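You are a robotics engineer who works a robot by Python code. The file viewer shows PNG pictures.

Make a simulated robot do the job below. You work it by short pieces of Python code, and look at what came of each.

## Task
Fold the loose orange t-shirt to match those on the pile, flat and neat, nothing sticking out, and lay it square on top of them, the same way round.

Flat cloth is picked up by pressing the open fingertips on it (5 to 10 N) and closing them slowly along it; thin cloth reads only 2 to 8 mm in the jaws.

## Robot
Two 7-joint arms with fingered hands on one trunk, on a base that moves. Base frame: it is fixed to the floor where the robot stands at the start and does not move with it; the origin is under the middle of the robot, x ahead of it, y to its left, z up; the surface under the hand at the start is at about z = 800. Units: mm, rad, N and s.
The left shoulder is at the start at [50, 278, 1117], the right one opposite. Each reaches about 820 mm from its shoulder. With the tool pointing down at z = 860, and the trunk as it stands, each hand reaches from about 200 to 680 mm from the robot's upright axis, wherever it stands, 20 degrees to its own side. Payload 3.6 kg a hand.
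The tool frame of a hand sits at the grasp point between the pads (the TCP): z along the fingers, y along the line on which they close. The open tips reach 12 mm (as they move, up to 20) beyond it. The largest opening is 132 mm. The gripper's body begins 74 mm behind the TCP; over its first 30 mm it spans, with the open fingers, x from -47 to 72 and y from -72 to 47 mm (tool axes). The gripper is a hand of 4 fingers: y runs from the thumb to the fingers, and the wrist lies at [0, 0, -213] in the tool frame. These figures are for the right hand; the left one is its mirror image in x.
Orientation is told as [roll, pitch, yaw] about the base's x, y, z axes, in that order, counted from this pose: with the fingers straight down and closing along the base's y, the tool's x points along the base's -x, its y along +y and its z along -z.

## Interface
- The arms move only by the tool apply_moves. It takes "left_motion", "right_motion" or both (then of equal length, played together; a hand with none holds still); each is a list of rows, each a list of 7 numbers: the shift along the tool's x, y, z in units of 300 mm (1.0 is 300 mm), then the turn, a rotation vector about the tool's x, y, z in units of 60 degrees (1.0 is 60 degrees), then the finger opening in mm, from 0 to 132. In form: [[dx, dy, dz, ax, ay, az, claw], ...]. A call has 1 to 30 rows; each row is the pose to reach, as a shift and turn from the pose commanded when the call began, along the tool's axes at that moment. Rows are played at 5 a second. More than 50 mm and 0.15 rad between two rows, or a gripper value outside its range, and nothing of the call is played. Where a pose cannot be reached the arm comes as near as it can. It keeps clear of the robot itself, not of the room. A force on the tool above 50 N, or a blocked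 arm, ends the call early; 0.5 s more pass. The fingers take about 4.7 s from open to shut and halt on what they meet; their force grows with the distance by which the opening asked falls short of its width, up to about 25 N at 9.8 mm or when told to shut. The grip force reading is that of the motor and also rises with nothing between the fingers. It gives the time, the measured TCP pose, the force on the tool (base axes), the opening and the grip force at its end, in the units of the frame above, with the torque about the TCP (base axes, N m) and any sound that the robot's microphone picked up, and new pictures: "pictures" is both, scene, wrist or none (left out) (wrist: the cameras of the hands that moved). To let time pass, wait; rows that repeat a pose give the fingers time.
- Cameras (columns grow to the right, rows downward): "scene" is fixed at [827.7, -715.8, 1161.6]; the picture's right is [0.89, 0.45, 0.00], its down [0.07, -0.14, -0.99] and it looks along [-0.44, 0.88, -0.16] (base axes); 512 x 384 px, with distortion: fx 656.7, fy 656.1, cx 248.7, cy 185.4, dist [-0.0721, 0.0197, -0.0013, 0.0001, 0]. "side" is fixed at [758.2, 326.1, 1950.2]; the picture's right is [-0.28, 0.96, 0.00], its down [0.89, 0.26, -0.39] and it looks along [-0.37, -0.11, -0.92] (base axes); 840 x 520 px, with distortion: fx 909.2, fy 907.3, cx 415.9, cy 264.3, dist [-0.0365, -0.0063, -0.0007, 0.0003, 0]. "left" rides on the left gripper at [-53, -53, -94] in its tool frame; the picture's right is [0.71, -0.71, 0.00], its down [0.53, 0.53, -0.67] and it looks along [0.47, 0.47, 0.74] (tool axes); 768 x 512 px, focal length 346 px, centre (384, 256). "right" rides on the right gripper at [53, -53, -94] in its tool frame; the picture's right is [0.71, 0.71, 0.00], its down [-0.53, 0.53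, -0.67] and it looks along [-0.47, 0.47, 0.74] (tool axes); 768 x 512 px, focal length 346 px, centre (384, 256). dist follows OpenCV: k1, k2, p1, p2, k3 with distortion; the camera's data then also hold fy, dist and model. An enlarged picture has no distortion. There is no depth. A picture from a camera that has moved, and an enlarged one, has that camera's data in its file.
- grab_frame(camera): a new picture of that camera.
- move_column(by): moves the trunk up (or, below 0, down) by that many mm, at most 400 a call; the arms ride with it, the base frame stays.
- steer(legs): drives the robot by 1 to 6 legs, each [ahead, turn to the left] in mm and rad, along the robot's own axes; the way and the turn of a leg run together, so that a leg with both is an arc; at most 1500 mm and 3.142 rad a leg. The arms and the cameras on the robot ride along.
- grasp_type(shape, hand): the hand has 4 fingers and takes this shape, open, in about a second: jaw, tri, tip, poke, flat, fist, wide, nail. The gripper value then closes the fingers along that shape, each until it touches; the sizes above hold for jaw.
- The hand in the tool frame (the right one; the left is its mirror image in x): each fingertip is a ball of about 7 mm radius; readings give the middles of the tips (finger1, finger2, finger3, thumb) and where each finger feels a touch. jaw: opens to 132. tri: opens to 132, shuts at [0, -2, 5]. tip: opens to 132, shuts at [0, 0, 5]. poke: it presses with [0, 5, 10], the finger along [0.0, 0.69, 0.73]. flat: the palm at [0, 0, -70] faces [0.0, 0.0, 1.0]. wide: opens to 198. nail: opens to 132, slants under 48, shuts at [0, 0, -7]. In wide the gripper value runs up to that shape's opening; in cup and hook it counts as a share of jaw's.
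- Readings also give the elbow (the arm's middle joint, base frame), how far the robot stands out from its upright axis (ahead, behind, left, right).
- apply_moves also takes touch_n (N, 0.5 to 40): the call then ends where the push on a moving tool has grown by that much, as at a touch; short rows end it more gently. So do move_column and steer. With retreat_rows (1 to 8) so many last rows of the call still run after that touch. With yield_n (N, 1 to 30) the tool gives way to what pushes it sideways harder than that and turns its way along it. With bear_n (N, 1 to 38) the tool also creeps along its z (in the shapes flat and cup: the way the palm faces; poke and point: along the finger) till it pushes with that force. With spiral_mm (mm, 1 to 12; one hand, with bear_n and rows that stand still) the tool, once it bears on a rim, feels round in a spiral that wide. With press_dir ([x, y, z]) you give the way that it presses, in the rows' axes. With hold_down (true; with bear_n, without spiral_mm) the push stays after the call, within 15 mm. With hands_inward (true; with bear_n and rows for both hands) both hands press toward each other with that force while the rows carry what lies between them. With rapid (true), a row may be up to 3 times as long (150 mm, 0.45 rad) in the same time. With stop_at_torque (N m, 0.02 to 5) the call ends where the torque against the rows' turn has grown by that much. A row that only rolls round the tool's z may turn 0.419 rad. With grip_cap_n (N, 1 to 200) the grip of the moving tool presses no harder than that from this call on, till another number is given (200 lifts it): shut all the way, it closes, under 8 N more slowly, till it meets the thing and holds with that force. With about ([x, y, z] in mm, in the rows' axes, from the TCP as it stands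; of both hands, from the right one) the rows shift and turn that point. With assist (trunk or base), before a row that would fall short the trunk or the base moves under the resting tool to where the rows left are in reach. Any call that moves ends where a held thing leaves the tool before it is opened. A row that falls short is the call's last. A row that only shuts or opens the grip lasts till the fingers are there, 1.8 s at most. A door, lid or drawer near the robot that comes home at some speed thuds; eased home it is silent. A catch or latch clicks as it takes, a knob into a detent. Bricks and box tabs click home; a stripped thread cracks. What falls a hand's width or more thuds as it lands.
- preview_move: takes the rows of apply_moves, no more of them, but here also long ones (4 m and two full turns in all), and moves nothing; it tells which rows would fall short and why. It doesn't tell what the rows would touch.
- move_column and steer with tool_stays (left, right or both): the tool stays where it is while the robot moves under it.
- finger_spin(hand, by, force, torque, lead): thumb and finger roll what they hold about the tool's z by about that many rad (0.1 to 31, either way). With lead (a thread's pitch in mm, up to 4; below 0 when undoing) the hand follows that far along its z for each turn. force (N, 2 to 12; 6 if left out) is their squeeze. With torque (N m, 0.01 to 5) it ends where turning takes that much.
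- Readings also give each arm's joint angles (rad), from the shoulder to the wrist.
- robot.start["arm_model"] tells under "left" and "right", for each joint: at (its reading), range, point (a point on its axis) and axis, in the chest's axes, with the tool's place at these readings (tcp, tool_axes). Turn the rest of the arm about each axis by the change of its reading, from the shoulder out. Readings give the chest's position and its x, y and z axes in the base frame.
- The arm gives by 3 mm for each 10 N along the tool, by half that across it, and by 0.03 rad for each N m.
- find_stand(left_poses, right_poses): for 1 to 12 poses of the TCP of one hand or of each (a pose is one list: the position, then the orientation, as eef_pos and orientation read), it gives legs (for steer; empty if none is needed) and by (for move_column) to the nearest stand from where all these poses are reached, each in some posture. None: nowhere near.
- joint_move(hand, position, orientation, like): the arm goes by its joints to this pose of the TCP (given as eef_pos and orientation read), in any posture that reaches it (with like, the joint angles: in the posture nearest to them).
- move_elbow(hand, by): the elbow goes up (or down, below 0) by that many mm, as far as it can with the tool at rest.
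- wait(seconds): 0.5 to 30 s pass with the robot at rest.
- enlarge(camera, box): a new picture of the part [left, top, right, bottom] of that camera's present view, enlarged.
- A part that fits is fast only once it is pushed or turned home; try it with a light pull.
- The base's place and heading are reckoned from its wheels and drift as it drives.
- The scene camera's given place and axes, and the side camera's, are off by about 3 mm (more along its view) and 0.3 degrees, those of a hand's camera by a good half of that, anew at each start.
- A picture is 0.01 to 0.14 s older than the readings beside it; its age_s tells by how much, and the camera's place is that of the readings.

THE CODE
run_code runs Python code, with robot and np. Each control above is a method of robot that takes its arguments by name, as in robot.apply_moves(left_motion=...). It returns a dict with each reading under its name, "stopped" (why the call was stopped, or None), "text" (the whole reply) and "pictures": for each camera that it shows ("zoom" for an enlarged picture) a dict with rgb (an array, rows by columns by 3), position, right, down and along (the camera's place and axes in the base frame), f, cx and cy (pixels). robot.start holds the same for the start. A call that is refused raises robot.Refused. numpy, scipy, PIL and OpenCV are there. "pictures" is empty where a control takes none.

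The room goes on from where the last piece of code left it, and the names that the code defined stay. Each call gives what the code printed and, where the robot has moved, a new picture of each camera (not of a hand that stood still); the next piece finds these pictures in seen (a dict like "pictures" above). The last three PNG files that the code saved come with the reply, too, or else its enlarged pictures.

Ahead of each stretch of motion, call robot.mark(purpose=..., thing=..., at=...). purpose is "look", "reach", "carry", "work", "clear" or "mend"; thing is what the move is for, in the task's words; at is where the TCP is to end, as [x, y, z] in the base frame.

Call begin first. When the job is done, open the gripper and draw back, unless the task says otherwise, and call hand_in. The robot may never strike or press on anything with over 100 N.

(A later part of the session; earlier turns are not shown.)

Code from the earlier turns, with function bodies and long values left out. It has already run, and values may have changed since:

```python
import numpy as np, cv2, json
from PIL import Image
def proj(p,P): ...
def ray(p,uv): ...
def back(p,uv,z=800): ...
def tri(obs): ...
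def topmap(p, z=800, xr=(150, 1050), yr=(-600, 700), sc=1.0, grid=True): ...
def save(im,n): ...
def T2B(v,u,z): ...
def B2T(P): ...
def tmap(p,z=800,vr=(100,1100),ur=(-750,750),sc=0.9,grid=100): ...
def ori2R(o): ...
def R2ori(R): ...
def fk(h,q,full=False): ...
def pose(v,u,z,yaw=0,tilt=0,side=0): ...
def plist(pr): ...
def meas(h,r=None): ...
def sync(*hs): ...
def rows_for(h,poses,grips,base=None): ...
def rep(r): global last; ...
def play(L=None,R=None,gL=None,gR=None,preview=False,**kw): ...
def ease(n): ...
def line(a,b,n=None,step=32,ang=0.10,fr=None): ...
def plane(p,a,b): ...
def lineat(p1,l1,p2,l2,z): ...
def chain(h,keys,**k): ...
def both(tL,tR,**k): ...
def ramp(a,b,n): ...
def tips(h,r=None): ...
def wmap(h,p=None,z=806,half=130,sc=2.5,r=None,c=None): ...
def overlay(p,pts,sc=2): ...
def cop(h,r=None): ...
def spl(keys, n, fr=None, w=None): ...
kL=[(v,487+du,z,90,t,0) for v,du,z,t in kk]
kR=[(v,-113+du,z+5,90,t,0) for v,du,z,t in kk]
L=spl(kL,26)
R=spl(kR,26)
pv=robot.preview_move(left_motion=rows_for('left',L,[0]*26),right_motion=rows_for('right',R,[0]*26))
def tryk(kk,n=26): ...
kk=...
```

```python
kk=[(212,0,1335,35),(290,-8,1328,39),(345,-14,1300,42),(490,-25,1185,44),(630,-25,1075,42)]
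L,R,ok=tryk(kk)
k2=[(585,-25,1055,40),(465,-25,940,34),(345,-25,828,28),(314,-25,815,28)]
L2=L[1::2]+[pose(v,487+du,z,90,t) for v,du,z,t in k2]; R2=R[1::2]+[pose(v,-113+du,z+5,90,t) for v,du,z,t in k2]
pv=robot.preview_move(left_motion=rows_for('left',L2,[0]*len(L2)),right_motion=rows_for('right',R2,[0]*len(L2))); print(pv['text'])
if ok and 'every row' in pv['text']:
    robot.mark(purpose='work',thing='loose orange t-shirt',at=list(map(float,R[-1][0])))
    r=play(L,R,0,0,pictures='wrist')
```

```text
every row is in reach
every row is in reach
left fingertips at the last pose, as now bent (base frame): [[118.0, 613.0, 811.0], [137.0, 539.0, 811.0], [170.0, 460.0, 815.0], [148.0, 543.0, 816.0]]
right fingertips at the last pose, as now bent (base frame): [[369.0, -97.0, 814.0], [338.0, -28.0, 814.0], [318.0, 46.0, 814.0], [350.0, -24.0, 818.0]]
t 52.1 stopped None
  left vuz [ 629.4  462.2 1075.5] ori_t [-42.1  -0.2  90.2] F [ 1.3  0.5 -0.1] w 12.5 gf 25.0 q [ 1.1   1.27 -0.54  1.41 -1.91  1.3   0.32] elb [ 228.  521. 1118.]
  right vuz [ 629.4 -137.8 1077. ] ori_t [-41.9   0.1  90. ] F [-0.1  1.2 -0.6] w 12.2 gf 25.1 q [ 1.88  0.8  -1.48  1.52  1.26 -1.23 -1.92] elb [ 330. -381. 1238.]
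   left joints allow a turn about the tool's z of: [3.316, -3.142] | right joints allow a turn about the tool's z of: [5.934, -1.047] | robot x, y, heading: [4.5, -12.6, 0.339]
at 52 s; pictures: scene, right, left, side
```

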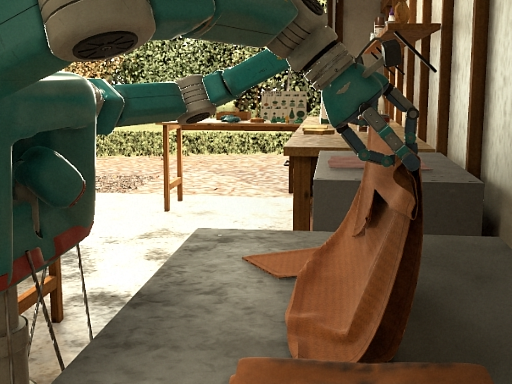

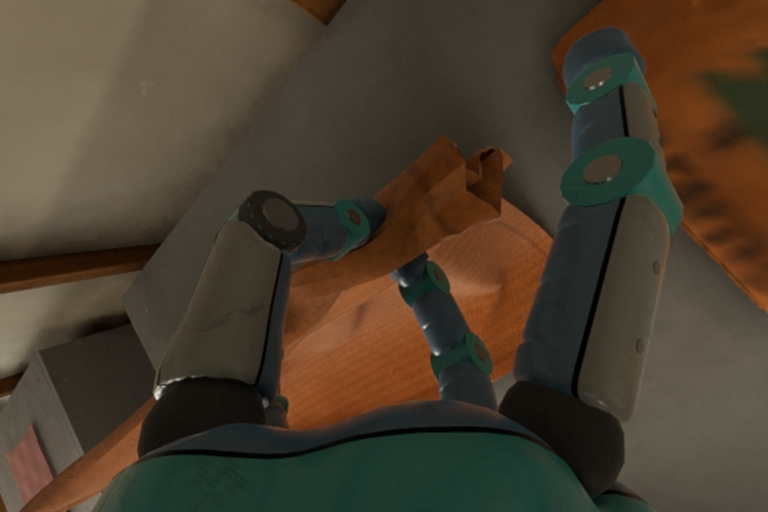

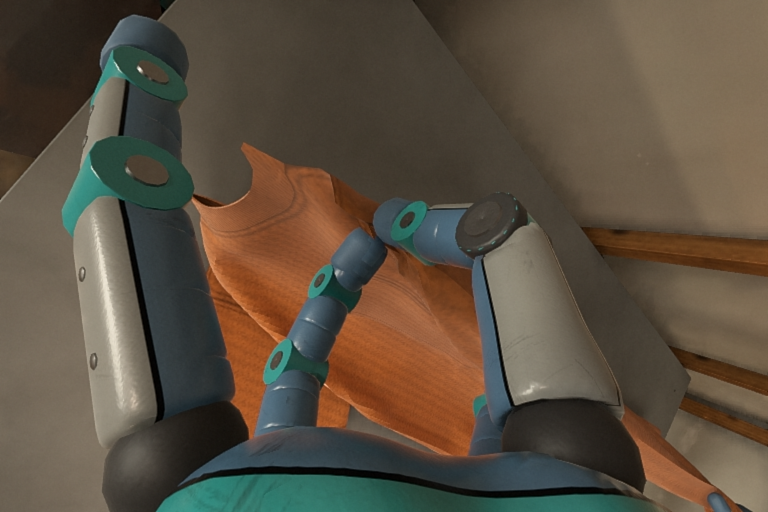

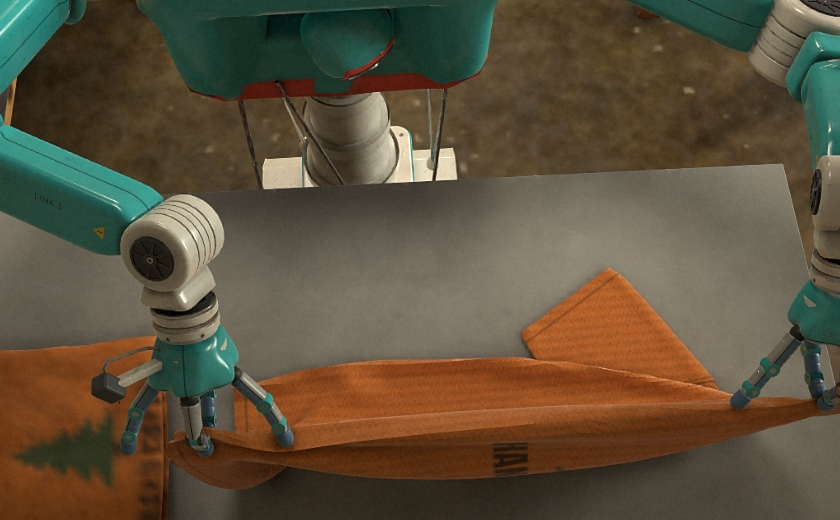

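```python
print(B2T(back(seen['side'],[[612,268],[521,335],[534,358],[246,383],[300,369],[380,361],[470,357],[718,389]],803)).round(0))
print(B2T(back(seen['scene'],[[242,257],[278,277],[296,278],[286,316],[290,352]],803)).round(0))
z1=robot.enlarge(camera='scene',box=[200,100,480,384])['pictures']['zoom']
z1=robot.enlarge(camera='side',box=[150,300,520,520])['pictures']['zoom']
z1=robot.enlarge(camera='side',box=[470,280,840,500])['pictures']['zoom']
```

```text
[[ 362.  350.  803.]
 [ 451.  216.  803.]
 [ 484.  229.  803.]
 [ 496. -148.  803.]
 [ 481.  -78.  803.]
 [ 476.   27.  803.]
 [ 477.  146.  803.]
 [ 540.  464.  803.]]
[[ 362.  346.  803.]
 [ 447.  216.  803.]
 [ 480.  214.  803.]
 [ 476.   14.  803.]
 [ 491. -123.  803.]]
at 57 s; pictures: 070_zoom.png, 071_zoom.png, 072_zoom.png
```

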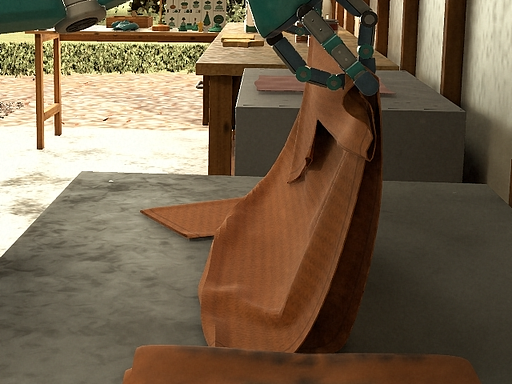

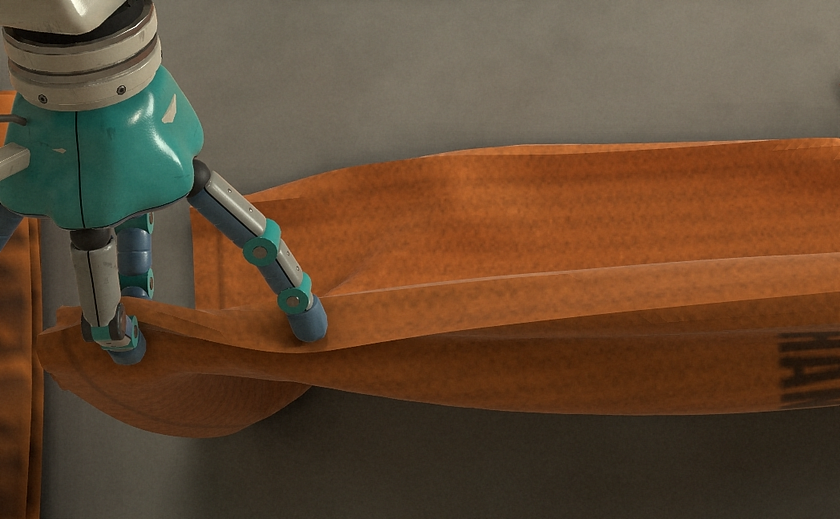

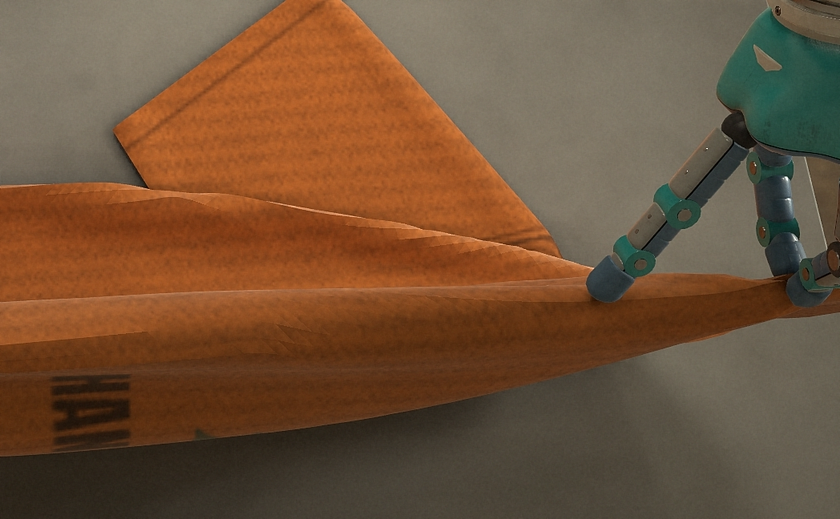

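```python
tL=pose(632,468,1075,90,42); tR=pose(632,-146,1080,90,42)
L,R=both(tL,tR,step=2)
robot.mark(purpose='work',thing='loose orange t-shirt',at=list(map(float,tR[0])))
r=play(L+[tL]*2,R+[tR]*2,0,0,pictures='wrist')
print(B2T(np.array(r['left_mean force'])),B2T(np.array(r['right_mean force'])))
z1=robot.enlarge(camera='scene',box=[200,100,480,384])['pictures']['zoom']
```

```text
t 58.2 stopped None
  left vuz [ 631.1  468.1 1075.9] ori_t [-42.1  -0.2  90.2] F [ 1.1 -0.6 -0.5] w 12.5 gf 25.0 q [ 1.11  1.27 -0.54  1.39 -1.9   1.3   0.3 ] elb [ 228.  521. 1119.]
  right vuz [ 631.3 -145.6 1077.3] ori_t [-41.9   0.1  90.1] F [-0.3  2.2 -0.6] w 12.2 gf 24.9 q [ 1.88  0.82 -1.48  1.53  1.26 -1.22 -1.93] elb [ 328. -387. 1237.]
   left joints allow a turn about the tool's z of: [3.316, -3.142] | right joints allow a turn about the tool's z of: [5.934, -1.047] | robot x, y, heading: [4.4, -12.6, 0.339]
[ 1.02395248 -0.55355336 -0.51      ] [-0.22121956  2.22125233 -0.71      ]
at 59 s; pictures: scene, right, left, side, 074_zoom.png
```

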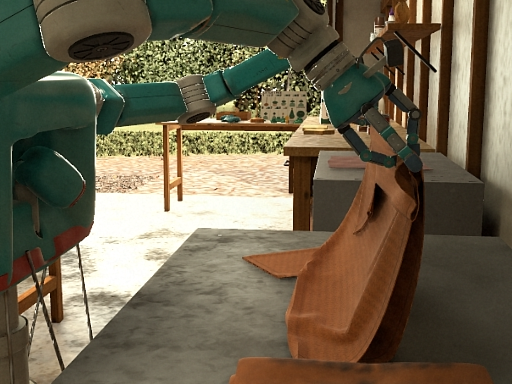

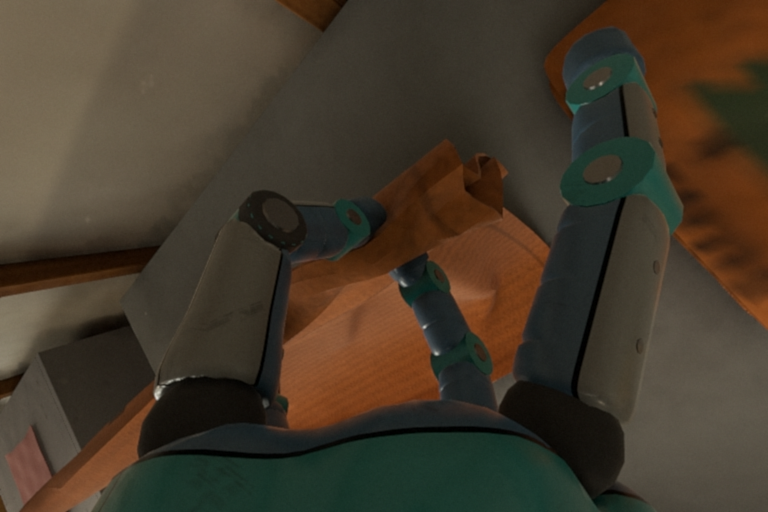

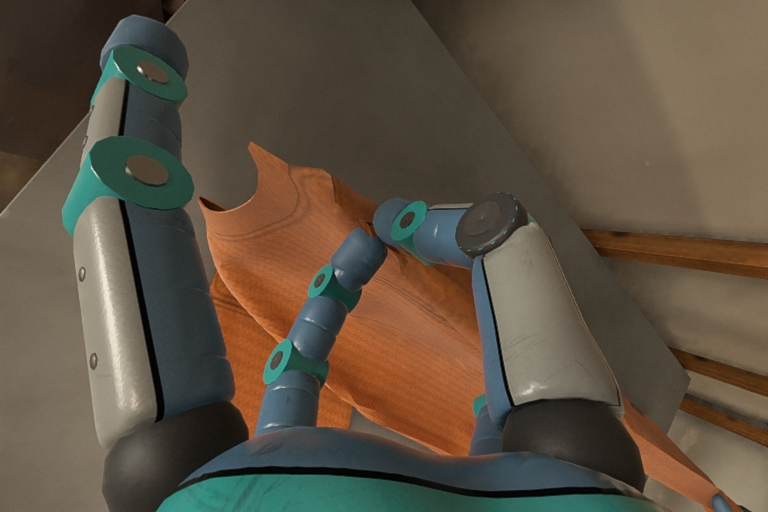

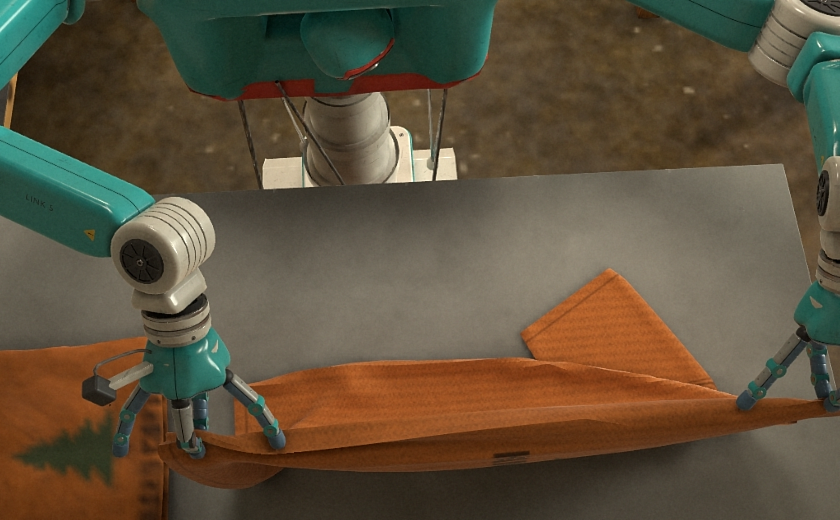

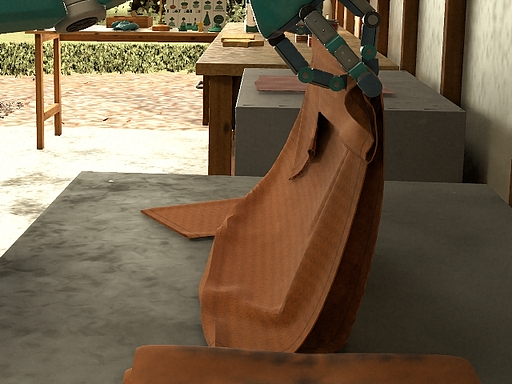

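```python
kk=[(632,1075,42),(598,1040,41),(510,990,38),(450,917,34),(385,872,30),(362,848,28)]
kL=[(v,468,z,90,t,0) for v,z,t in kk]; kR=[(v+2*(i>0),-146,z+5,90,t,0) for i,(v,z,t) in enumerate(kk)]
L=spl(kL,24); R=spl(kR,24)
pv=robot.preview_move(left_motion=rows_for('left',L,[0]*24),right_motion=rows_for('right',R,[0]*24)); print(pv['text'])
if 'every row' in pv['text']:
    robot.mark(purpose='work',thing='loose orange t-shirt',at=list(map(float,R[-1][0])))
    r=play(L,R,0,0,pictures='wrist')
    save(tmap(robot.grab_frame(camera='side')['pictures']['side'],z=815,vr=(200,720),ur=(-300,620),sc=1.4,grid=50),'m.png')
    z1=robot.enlarge(camera='scene',box=[130,210,410,384])['pictures']['zoom']
    save(z1['rgb'],'z.png')
```

```text
every row is in reach
left fingertips at the last pose, as now bent (base frame): [[161.0, 634.0, 845.0], [180.0, 560.0, 844.0], [213.0, 482.0, 848.0], [192.0, 564.0, 849.0]]
right fingertips at the last pose, as now bent (base frame): [[419.0, -88.0, 847.0], [388.0, -18.0, 847.0], [368.0, 55.0, 847.0], [400.0, -14.0, 851.0]]
t 68.4 stopped None
  left vuz [361.8 467.9 848.2] ori_t [-28.1   0.1  90. ] F [ 0.8 -0.5  0.1] w 12.5 gf 24.9 q [ 0.07  2.03 -0.6   2.25 -2.06  0.48  0.97] elb [  59.  553. 1227.]
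  right vuz [ 362.8 -146.7  850.9] ori_t [-27.8   0.2  89.9] F [ 0.2  1.7 -0.2] w 12.2 gf 25.0 q [ 1.59  0.78 -1.69  2.41  0.9  -1.45 -1.06] elb [ 343. -404. 1144.]
   left joints allow a turn about the tool's z of: [4.887, -2.094] | right joints allow a turn about the tool's z of: [4.538, -2.967] | robot x, y, heading: [4.4, -12.6, 0.339]
at 69 s; pictures: scene, right, left, side, m.png, z.png
```

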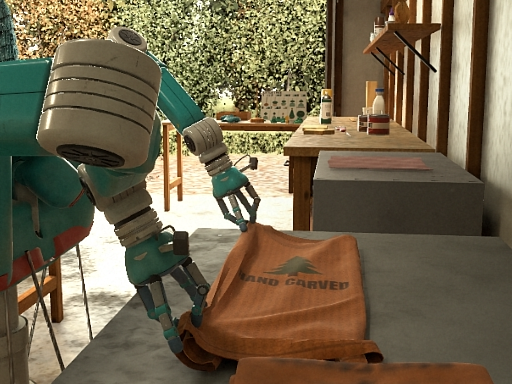

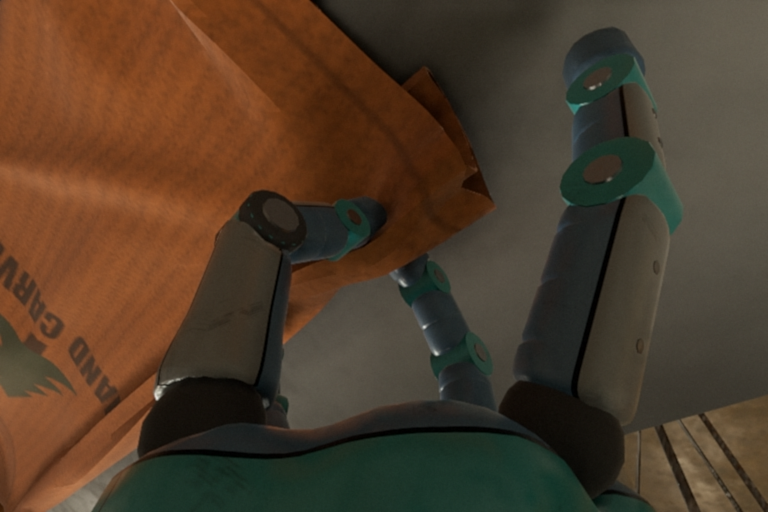

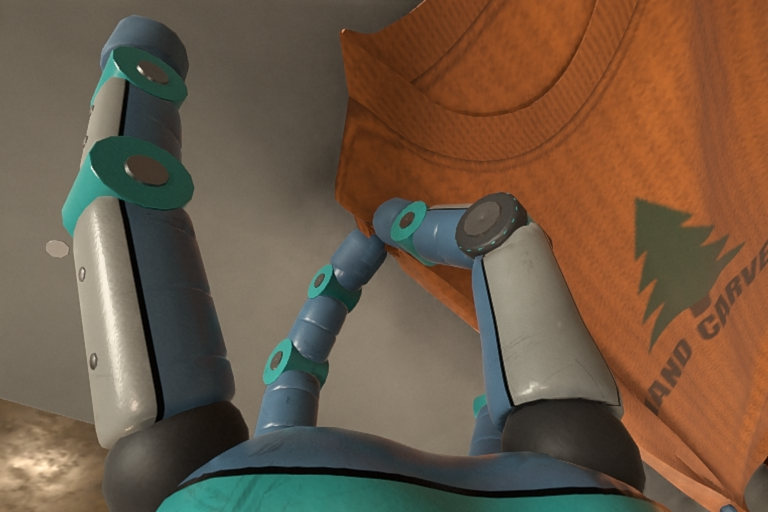

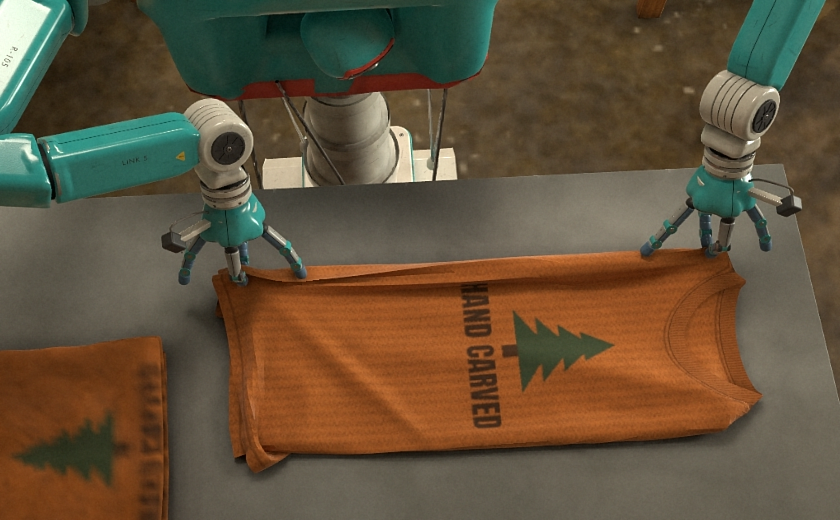

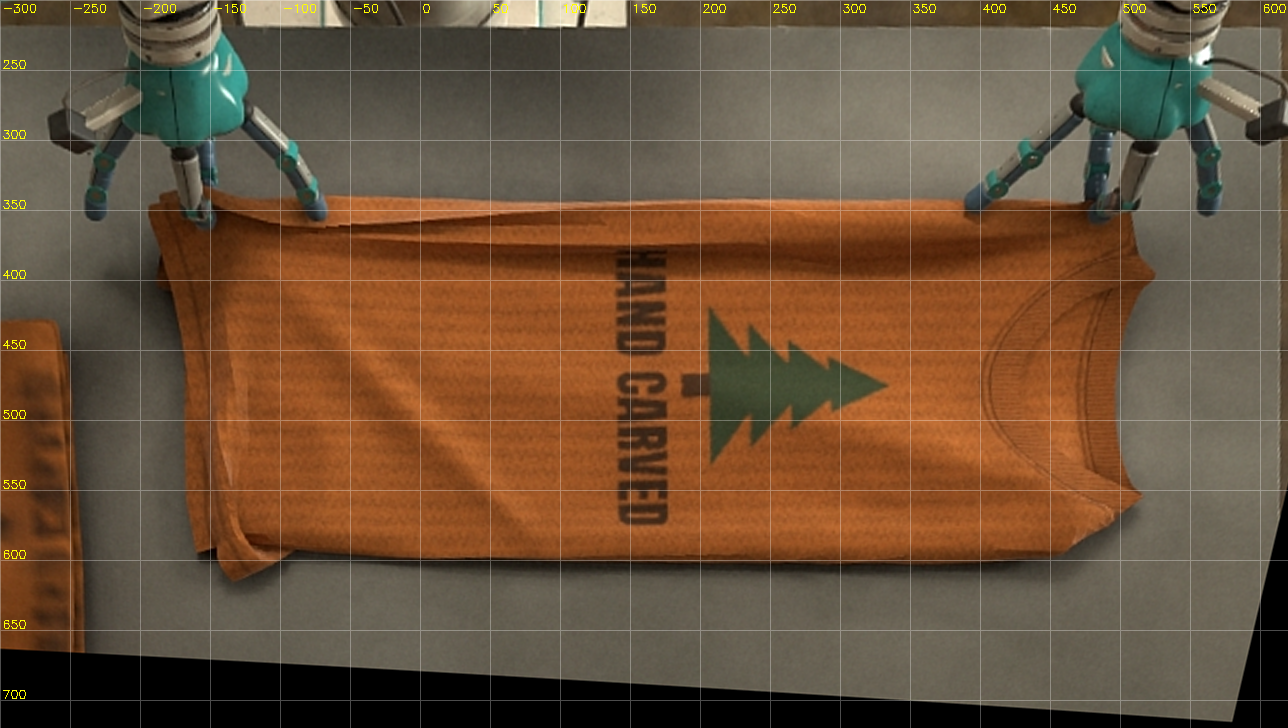

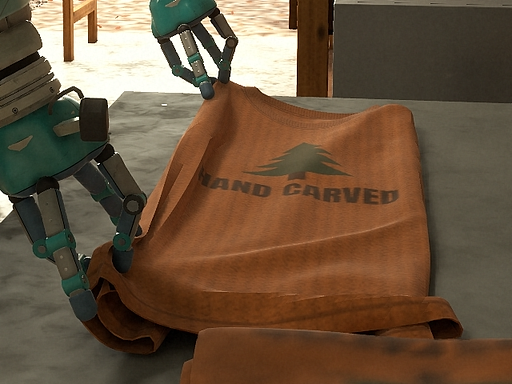

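```python
kk=[(362,848,28),(347,833,29),(333,822,30)]
kL=[(v,468-i,z,90,t,0) for i,(v,z,t) in enumerate(kk)]; kR=[(v+1,-146+i,z+5,90,t,0) for i,(v,z,t) in enumerate(kk)]
L=spl(kL,7); R=spl(kR,7)
robot.mark(purpose='work',thing='loose orange t-shirt',at=list(map(float,R[-1][0])))
r=play(L,R,0,0,pictures='wrist')
def look(z=815,vr=(200,720),ur=(-300,620),box=[130,210,410,384]):
    p=robot.grab_frame(camera='side')['pictures']['side']
    save(tmap(p,z=z,vr=vr,ur=ur,sc=1.4,grid=50),'m.png')
    z1=robot.enlarge(camera='scene',box=box)['pictures']['zoom']
    Image.fromarray(z1['rgb']).resize((896,672),Image.BICUBIC).save('z.png')
look()
```

```text
t 71.1 stopped None
  left vuz [333.5 465.9 822.3] ori_t [-30.2   0.   89.8] F [ 1.3 -0.   0.1] w 12.5 gf 24.5 q [ 0.08  2.04 -0.77  2.32 -2.52  0.42  1.34] elb [  55.  554. 1225.]
  right vuz [ 333.5 -144.7  824.2] ori_t [-29.8  -0.1  89.9] F [ 0.3  0.9 -0.2] w 12.2 gf 24.7 q [ 1.52  0.69 -1.76  2.47  0.74 -1.55 -0.92] elb [ 350. -386. 1112.]
   left joints allow a turn about the tool's z of: [4.712, -1.745] | right joints allow a turn about the tool's z of: [4.538, -2.793] | robot x, y, heading: [4.4, -12.6, 0.339]
at 71 s; pictures: scene, right, left, side, m.png, z.png
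```

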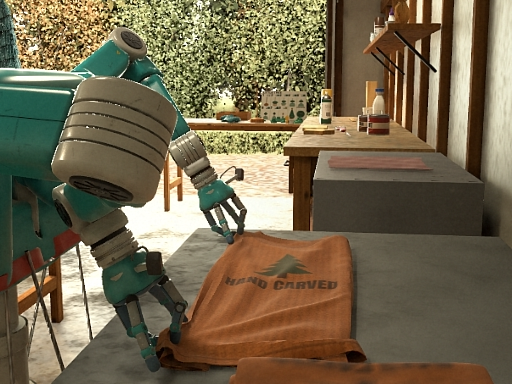

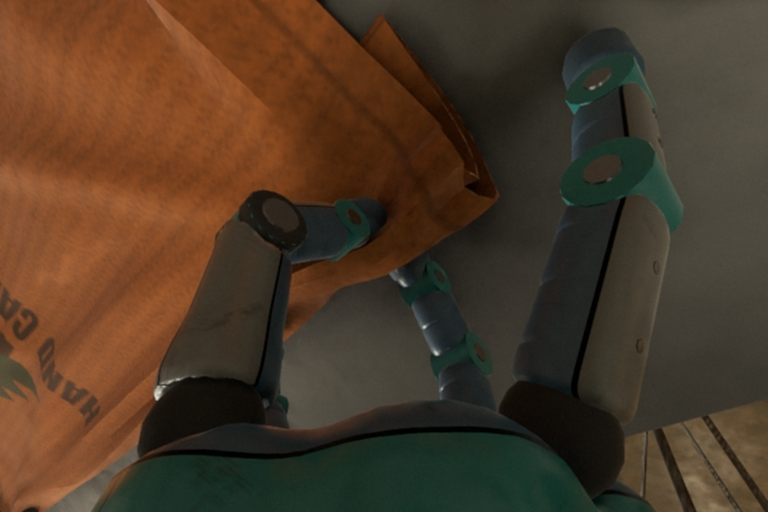

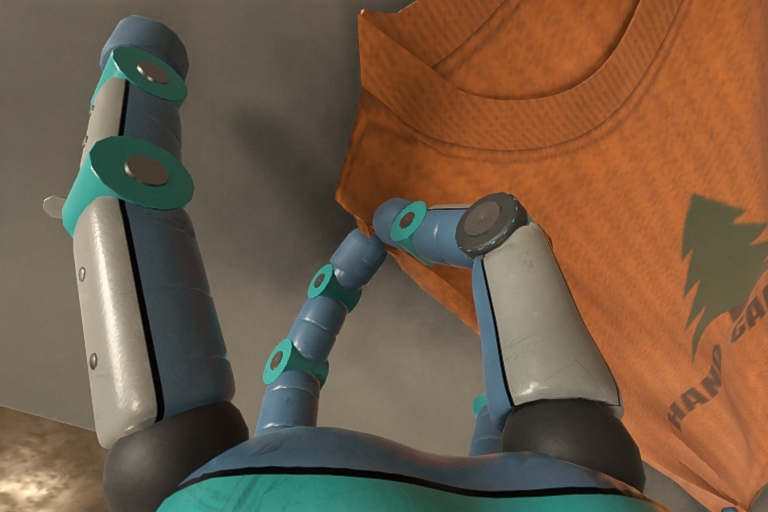

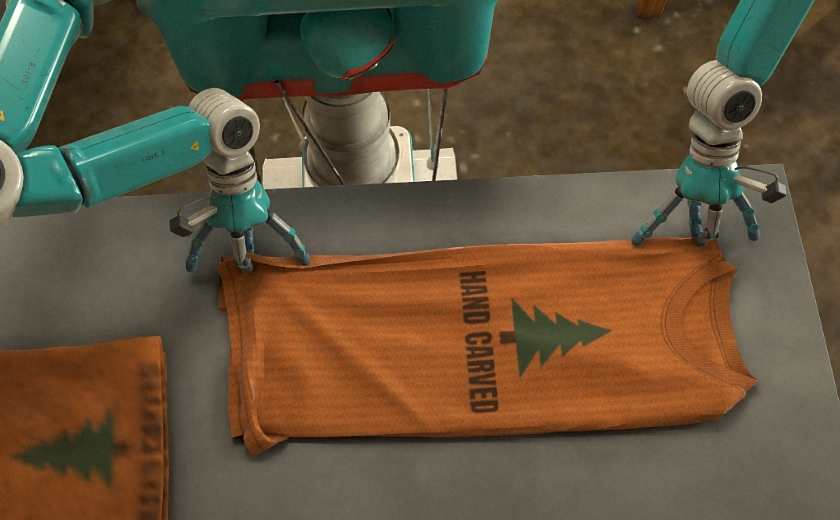

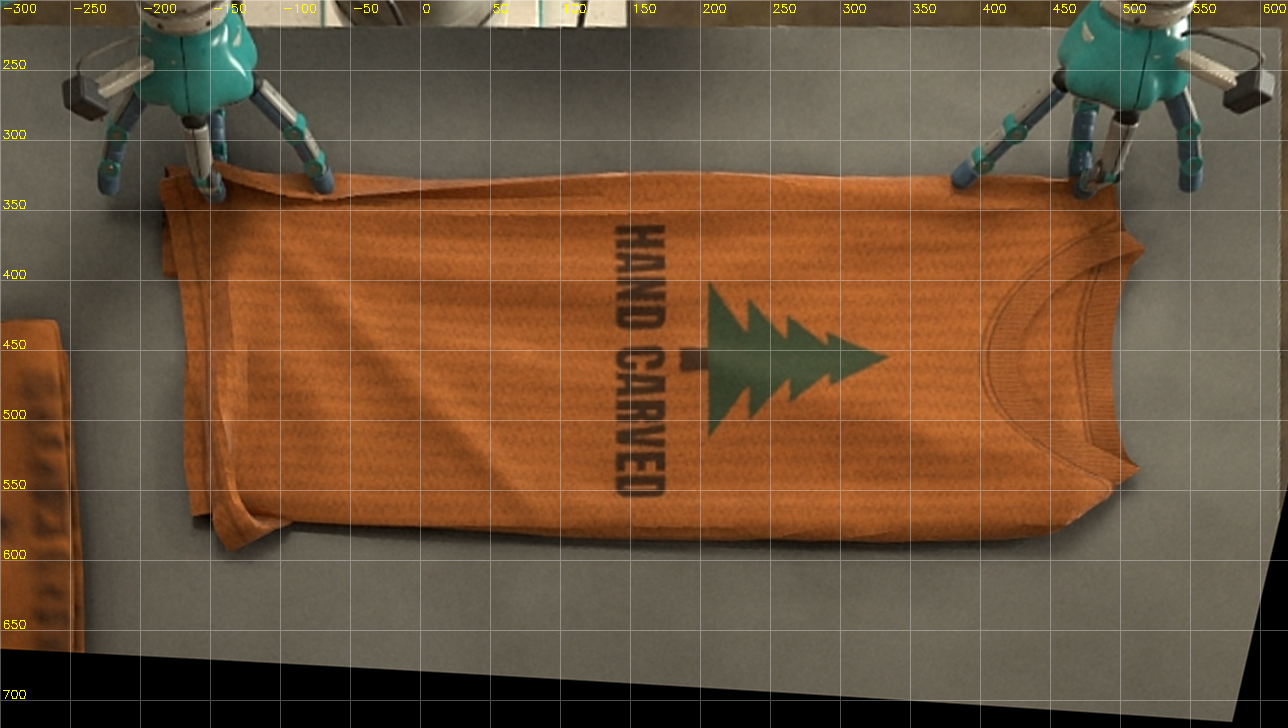

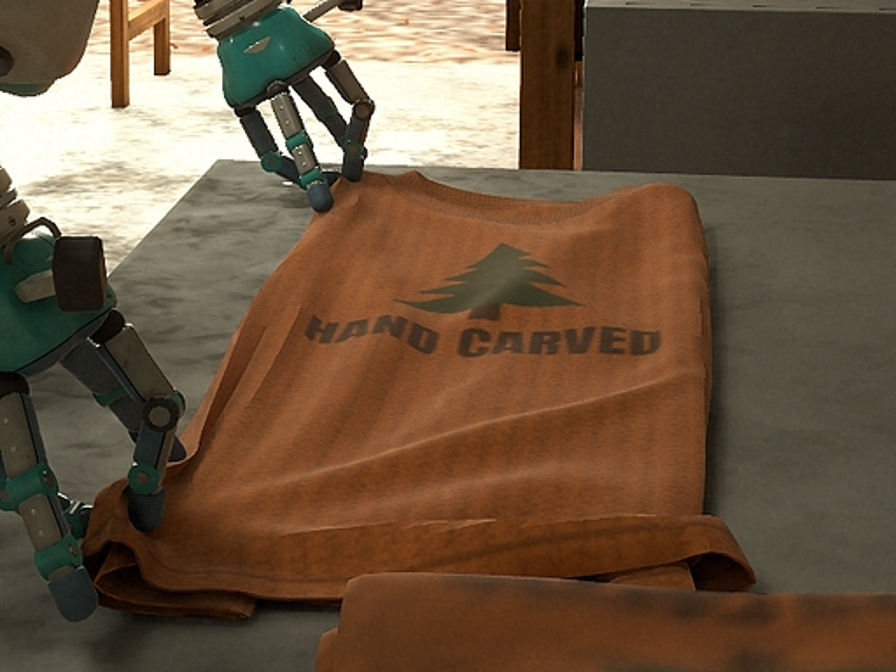

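```python
kk=[(333,822,30),(400,897,32),(500,992,37),(562,1058,41),(580,1088,42)]
kL=[(v,466+min(i,2)*2,z,90,t,0) for i,(v,z,t) in enumerate(kk)]; kR=[(v+1,-144-min(i,2)*2,z+5,90,t,0) for i,(v,z,t) in enumerate(kk)]
L=spl(kL,16); R=spl(kR,16)
pv=robot.preview_move(left_motion=rows_for('left',L,[0]*16),right_motion=rows_for('right',R,[0]*16)); print(pv['text'])
if 'every row' in pv['text']:
    robot.mark(purpose='mend',thing='loose orange t-shirt',at=list(map(float,R[-1][0])))
    r=play(L,R,0,0,pictures='wrist')
    look(z=803,box=[170,110,450,384])
```

```text
every row is in reach
left fingertips at the last pose, as now bent (base frame): [[366.0, 709.0, 1085.0], [386.0, 635.0, 1084.0], [418.0, 557.0, 1089.0], [396.0, 639.0, 1091.0]]
right fingertips at the last pose, as now bent (base frame): [[625.0, -17.0, 1087.0], [594.0, 53.0, 1085.0], [574.0, 127.0, 1087.0], [605.0, 57.0, 1093.0]]
t 74.8 stopped None
  left vuz [ 580.2  470.7 1088.1] ori_t [-41.7   0.1  89.8] F [ 0.9 -1.2 -0.9] w 12.5 gf 25.3 q [ 0.97  1.4  -0.41  1.59 -1.83  1.34  0.36] elb [ 187.  545. 1123.]
  right vuz [ 582.1 -148.1 1089.3] ori_t [-41.6   0.1  89.9] F [-0.3  2.8 -1.1] w 12.2 gf 25.2 q [ 1.92  0.9  -1.46  1.74  1.28 -1.3  -1.81] elb [ 312. -408. 1254.]
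   left joints allow a turn about the tool's z of: [3.316, -3.142] | right joints allow a turn about the tool's z of: [5.236, -1.222] | robot x, y, heading: [4.4, -12.6, 0.339]
at 76 s; pictures: scene, right, left, side, m.png, z.png
```

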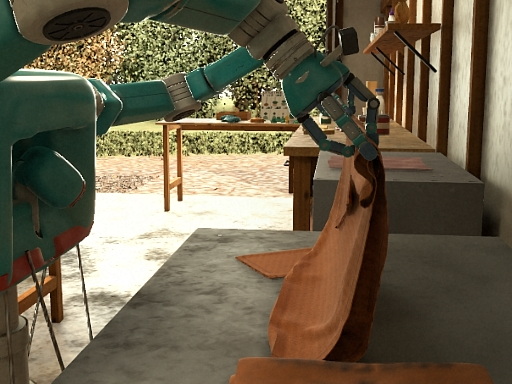

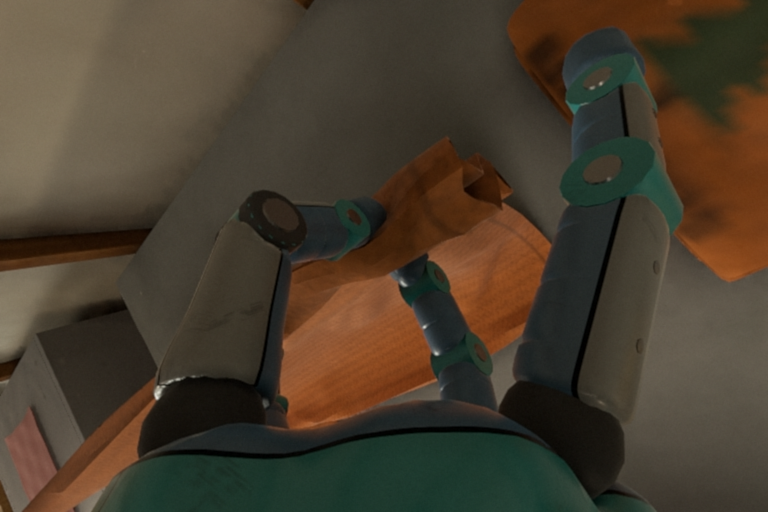

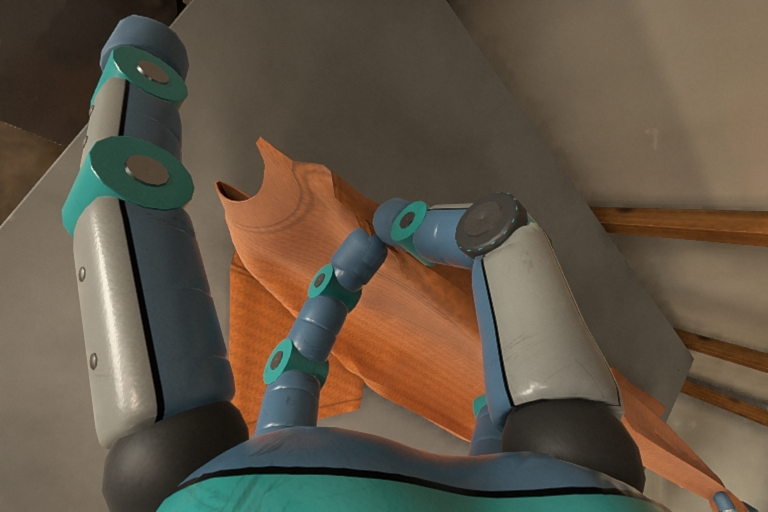

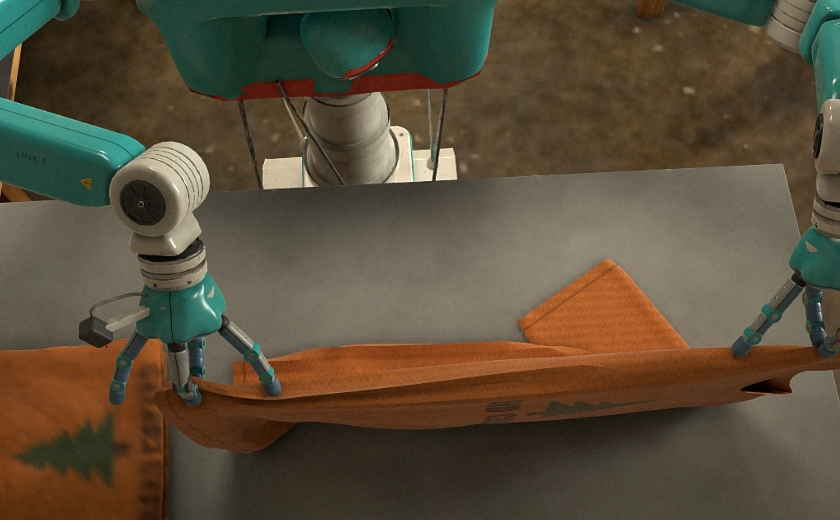

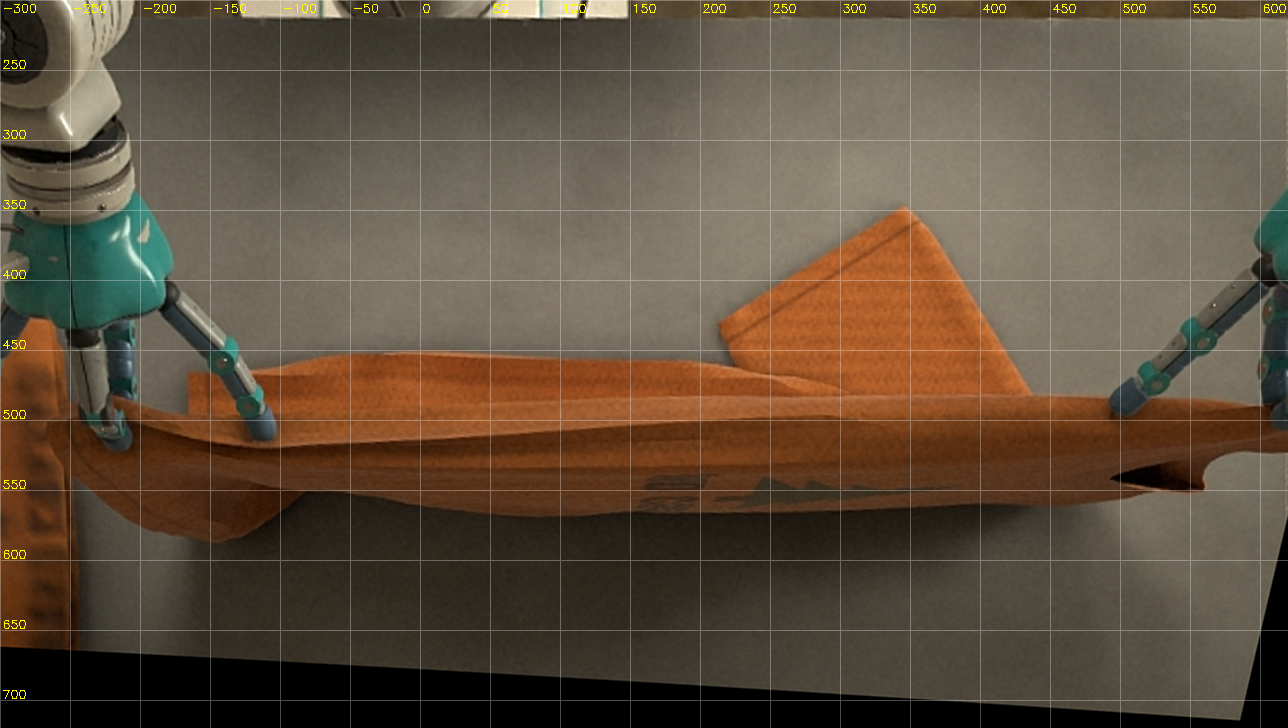

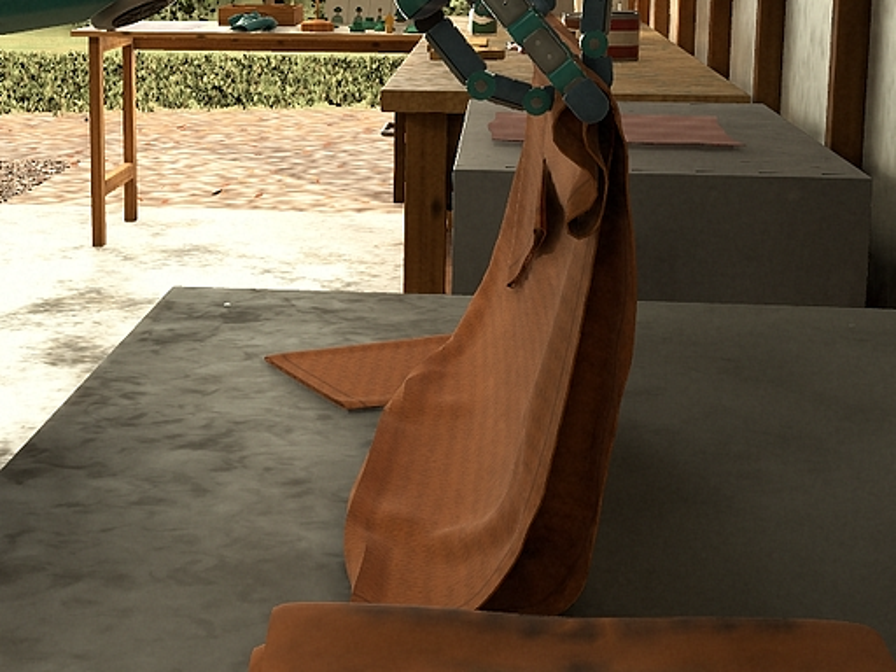

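```python
kk=[(580,1088,42),(556,1078,41),(496,1020,38),(440,962,35),(395,915,32),(345,868,29),(314,832,29)]
kL=[(v,470,z,90,t,0) for i,(v,z,t) in enumerate(kk)]; kR=[(v+1,-148,z+5,90,t,0) for i,(v,z,t) in enumerate(kk)]
L=spl(kL,26); R=spl(kR,26)
pv=robot.preview_move(left_motion=rows_for('left',L,[0]*26),right_motion=rows_for('right',R,[0]*26)); print(pv['text'])
if 'every row' in pv['text']:
    robot.mark(purpose='work',thing='loose orange t-shirt',at=list(map(float,R[-1][0])))
    r=play(L,R,0,0,pictures='wrist')
    look()
```

```text
every row is in reach
left fingertips at the last pose, as now bent (base frame): [[115.0, 620.0, 829.0], [135.0, 546.0, 828.0], [167.0, 468.0, 832.0], [146.0, 550.0, 833.0]]
right fingertips at the last pose, as now bent (base frame): [[373.0, -106.0, 831.0], [342.0, -37.0, 831.0], [322.0, 37.0, 831.0], [354.0, -33.0, 835.0]]
t 85.0 stopped None
  left vuz [314.1 469.5 832.8] ori_t [-29.1   0.   89.8] F [ 1.3 -0.7 -0.4] w 12.5 gf 25.2 q [ 0.26  2.11 -0.98  2.37 -2.52  0.37  1.34] elb [  45.  546. 1245.]
  right vuz [ 314.8 -149.1  834.5] ori_t [-28.7   0.   90. ] F [ 0.2  1.5 -0.5] w 12.2 gf 25.1 q [ 2.28  0.27 -2.34  2.51  0.7  -0.93 -0.17] elb [ 304. -204. 1291.]
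   left joints allow a turn about the tool's z of: [4.712, -1.745] | right joints allow a turn about the tool's z of: [3.316, -0.175] | robot x, y, heading: [4.5, -12.6, 0.339]
at 85 s; pictures: scene, right, left, side, m.png, z.png
```

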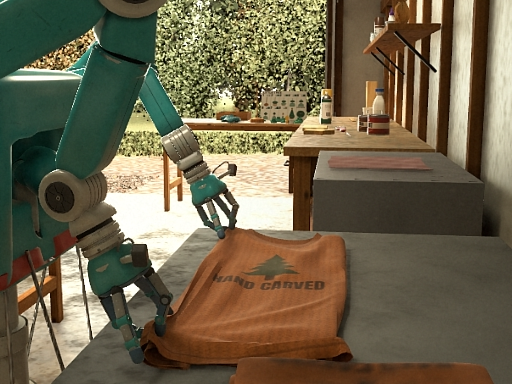

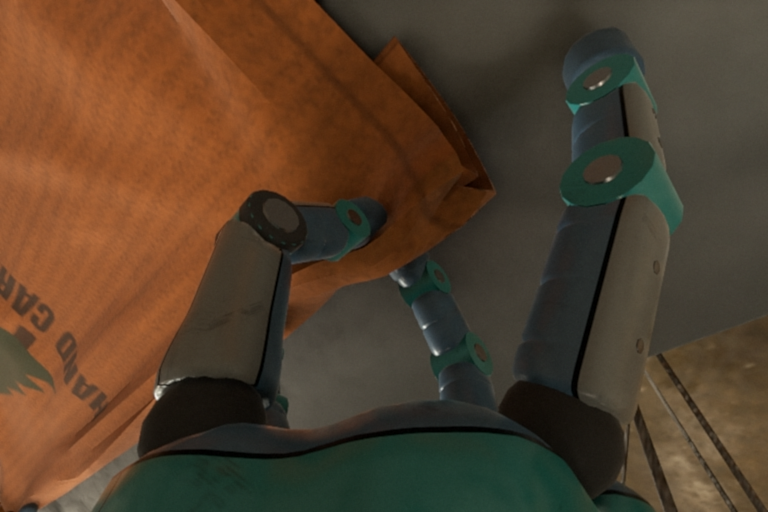

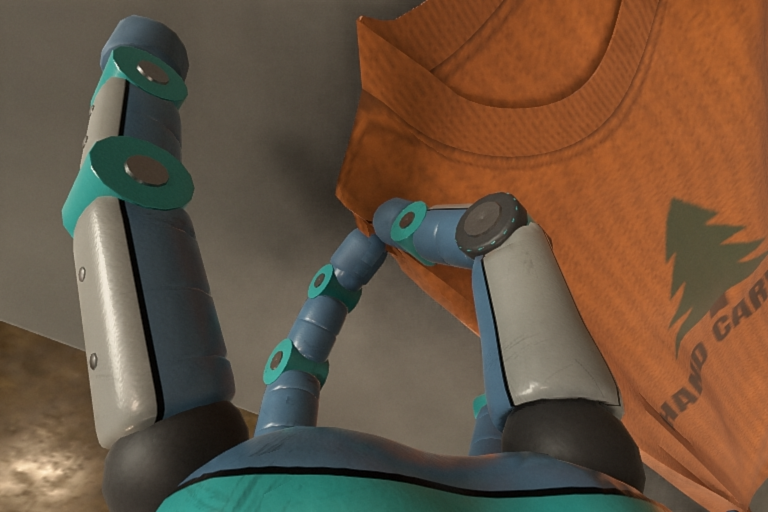

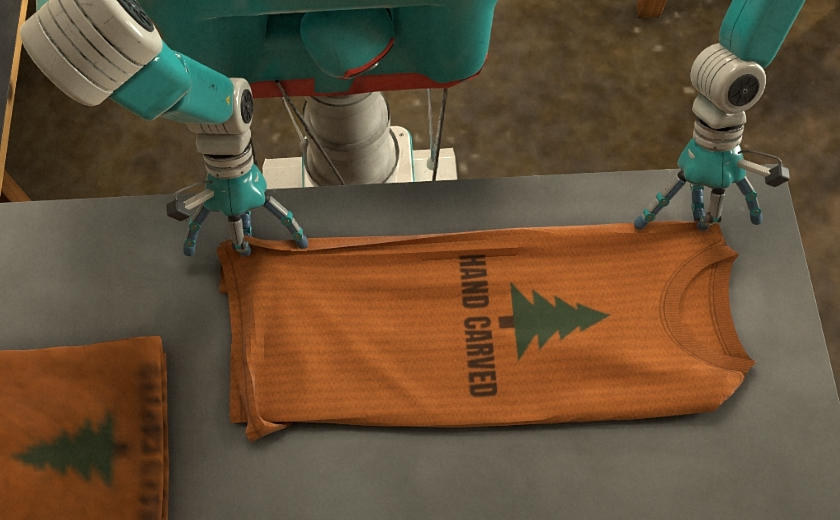

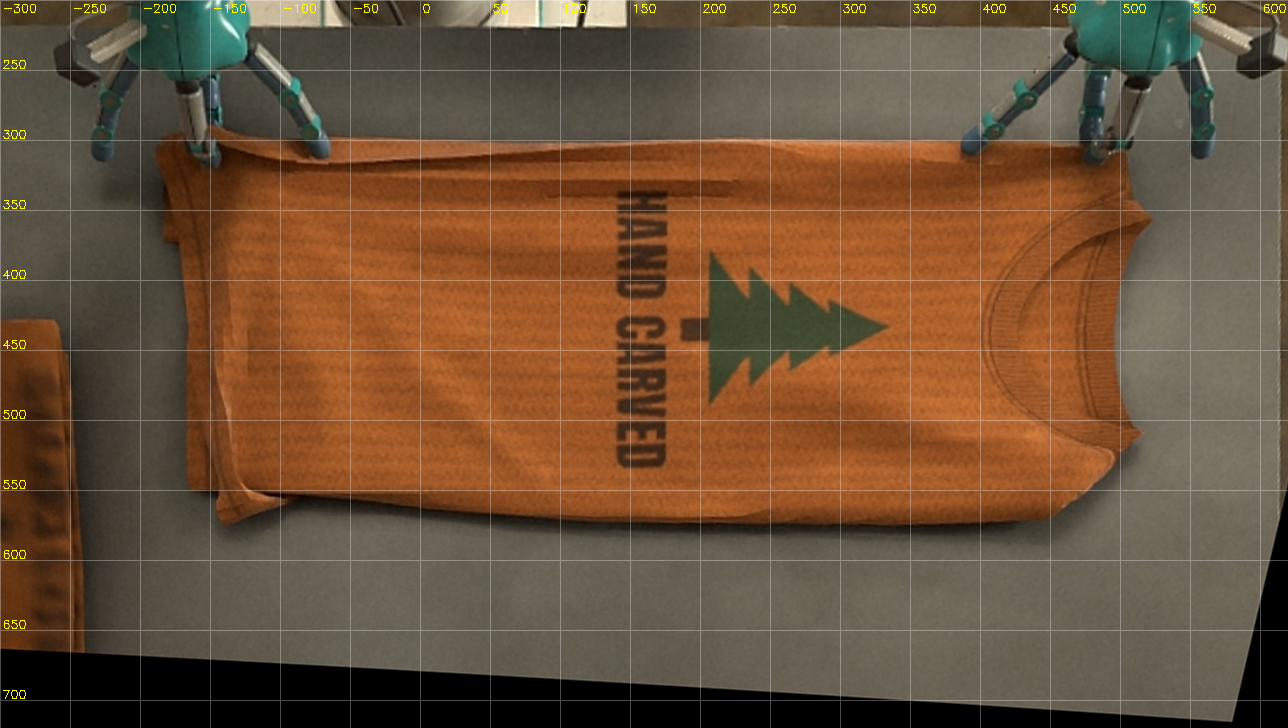

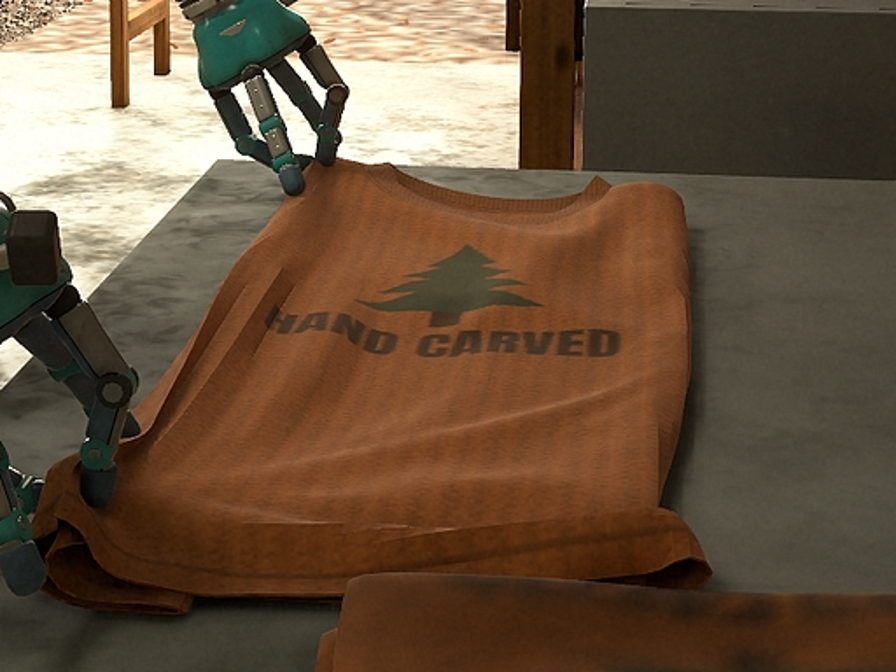

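```python
L1=spl([(314,470,832,90,29,0),(308,465,824,90,28,0)],3); R1=spl([(315,-148,837,90,29,0),(309,-143,831,90,27,0)],3)
L2=[L1[-1]]*6; R2=[R1[-1]]*6
L3=spl([(308,465,824,90,28,0),(288,466,848,90,20,0),(280,466,900,90,6,0),(285,466,930,90,0,0)],9)
R3=spl([(309,-143,831,90,27,0),(290,-144,855,90,17,0),(282,-144,905,90,4,0),(287,-144,935,90,0,0)],9)
g=[0]*3+list(ramp(8,34,6))+list(ramp(34,66,9))
L=L1+L2+L3; R=R1+R2+R3
pv=robot.preview_move(left_motion=rows_for('left',L,g),right_motion=rows_for('right',R,g)); print(pv['text'])
if 'every row' in pv['text']:
    robot.mark(purpose='clear',thing='loose orange t-shirt',at=list(map(float,R[-1][0])))
    r=play(L,R,g,g,pictures='wrist')
    look()
```

```text
every row is in reach
left fingertips at the last pose, as now bent (base frame): [[87.0, 606.0, 926.0], [107.0, 532.0, 929.0], [141.0, 454.0, 930.0], [119.0, 537.0, 927.0]]
right fingertips at the last pose, as now bent (base frame): [[344.0, -112.0, 928.0], [314.0, -42.0, 931.0], [293.0, 31.0, 929.0], [325.0, -38.0, 929.0]]
t 90.7 stopped None
  left vuz [284.7 466.6 930.3] ori_t [-0.2  0.2 90. ] F [-0.2  0.1 -0.5] w 64.4 gf 0.2 q [ 0.14  2.34 -0.5   2.21 -1.02  0.89  0.24] elb [  50.  500. 1312.]
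  right vuz [ 287.1 -144.7  932.9] ori_t [ 0.1  0.2 89.9] F [-0.1  0.3 -0.2] w 65.0 gf 0.0 q [ 2.8   0.37 -2.56  2.35 -0.03  0.35  0.55] elb [ 180. -208. 1409.]
   left joints allow a turn about the tool's z of: [3.316, -2.967] | right joints allow a turn about the tool's z of: [2.443, -4.712] | robot x, y, heading: [4.4, -12.6, 0.339]
at 91 s; pictures: scene, right, left, side, m.png, z.png
```

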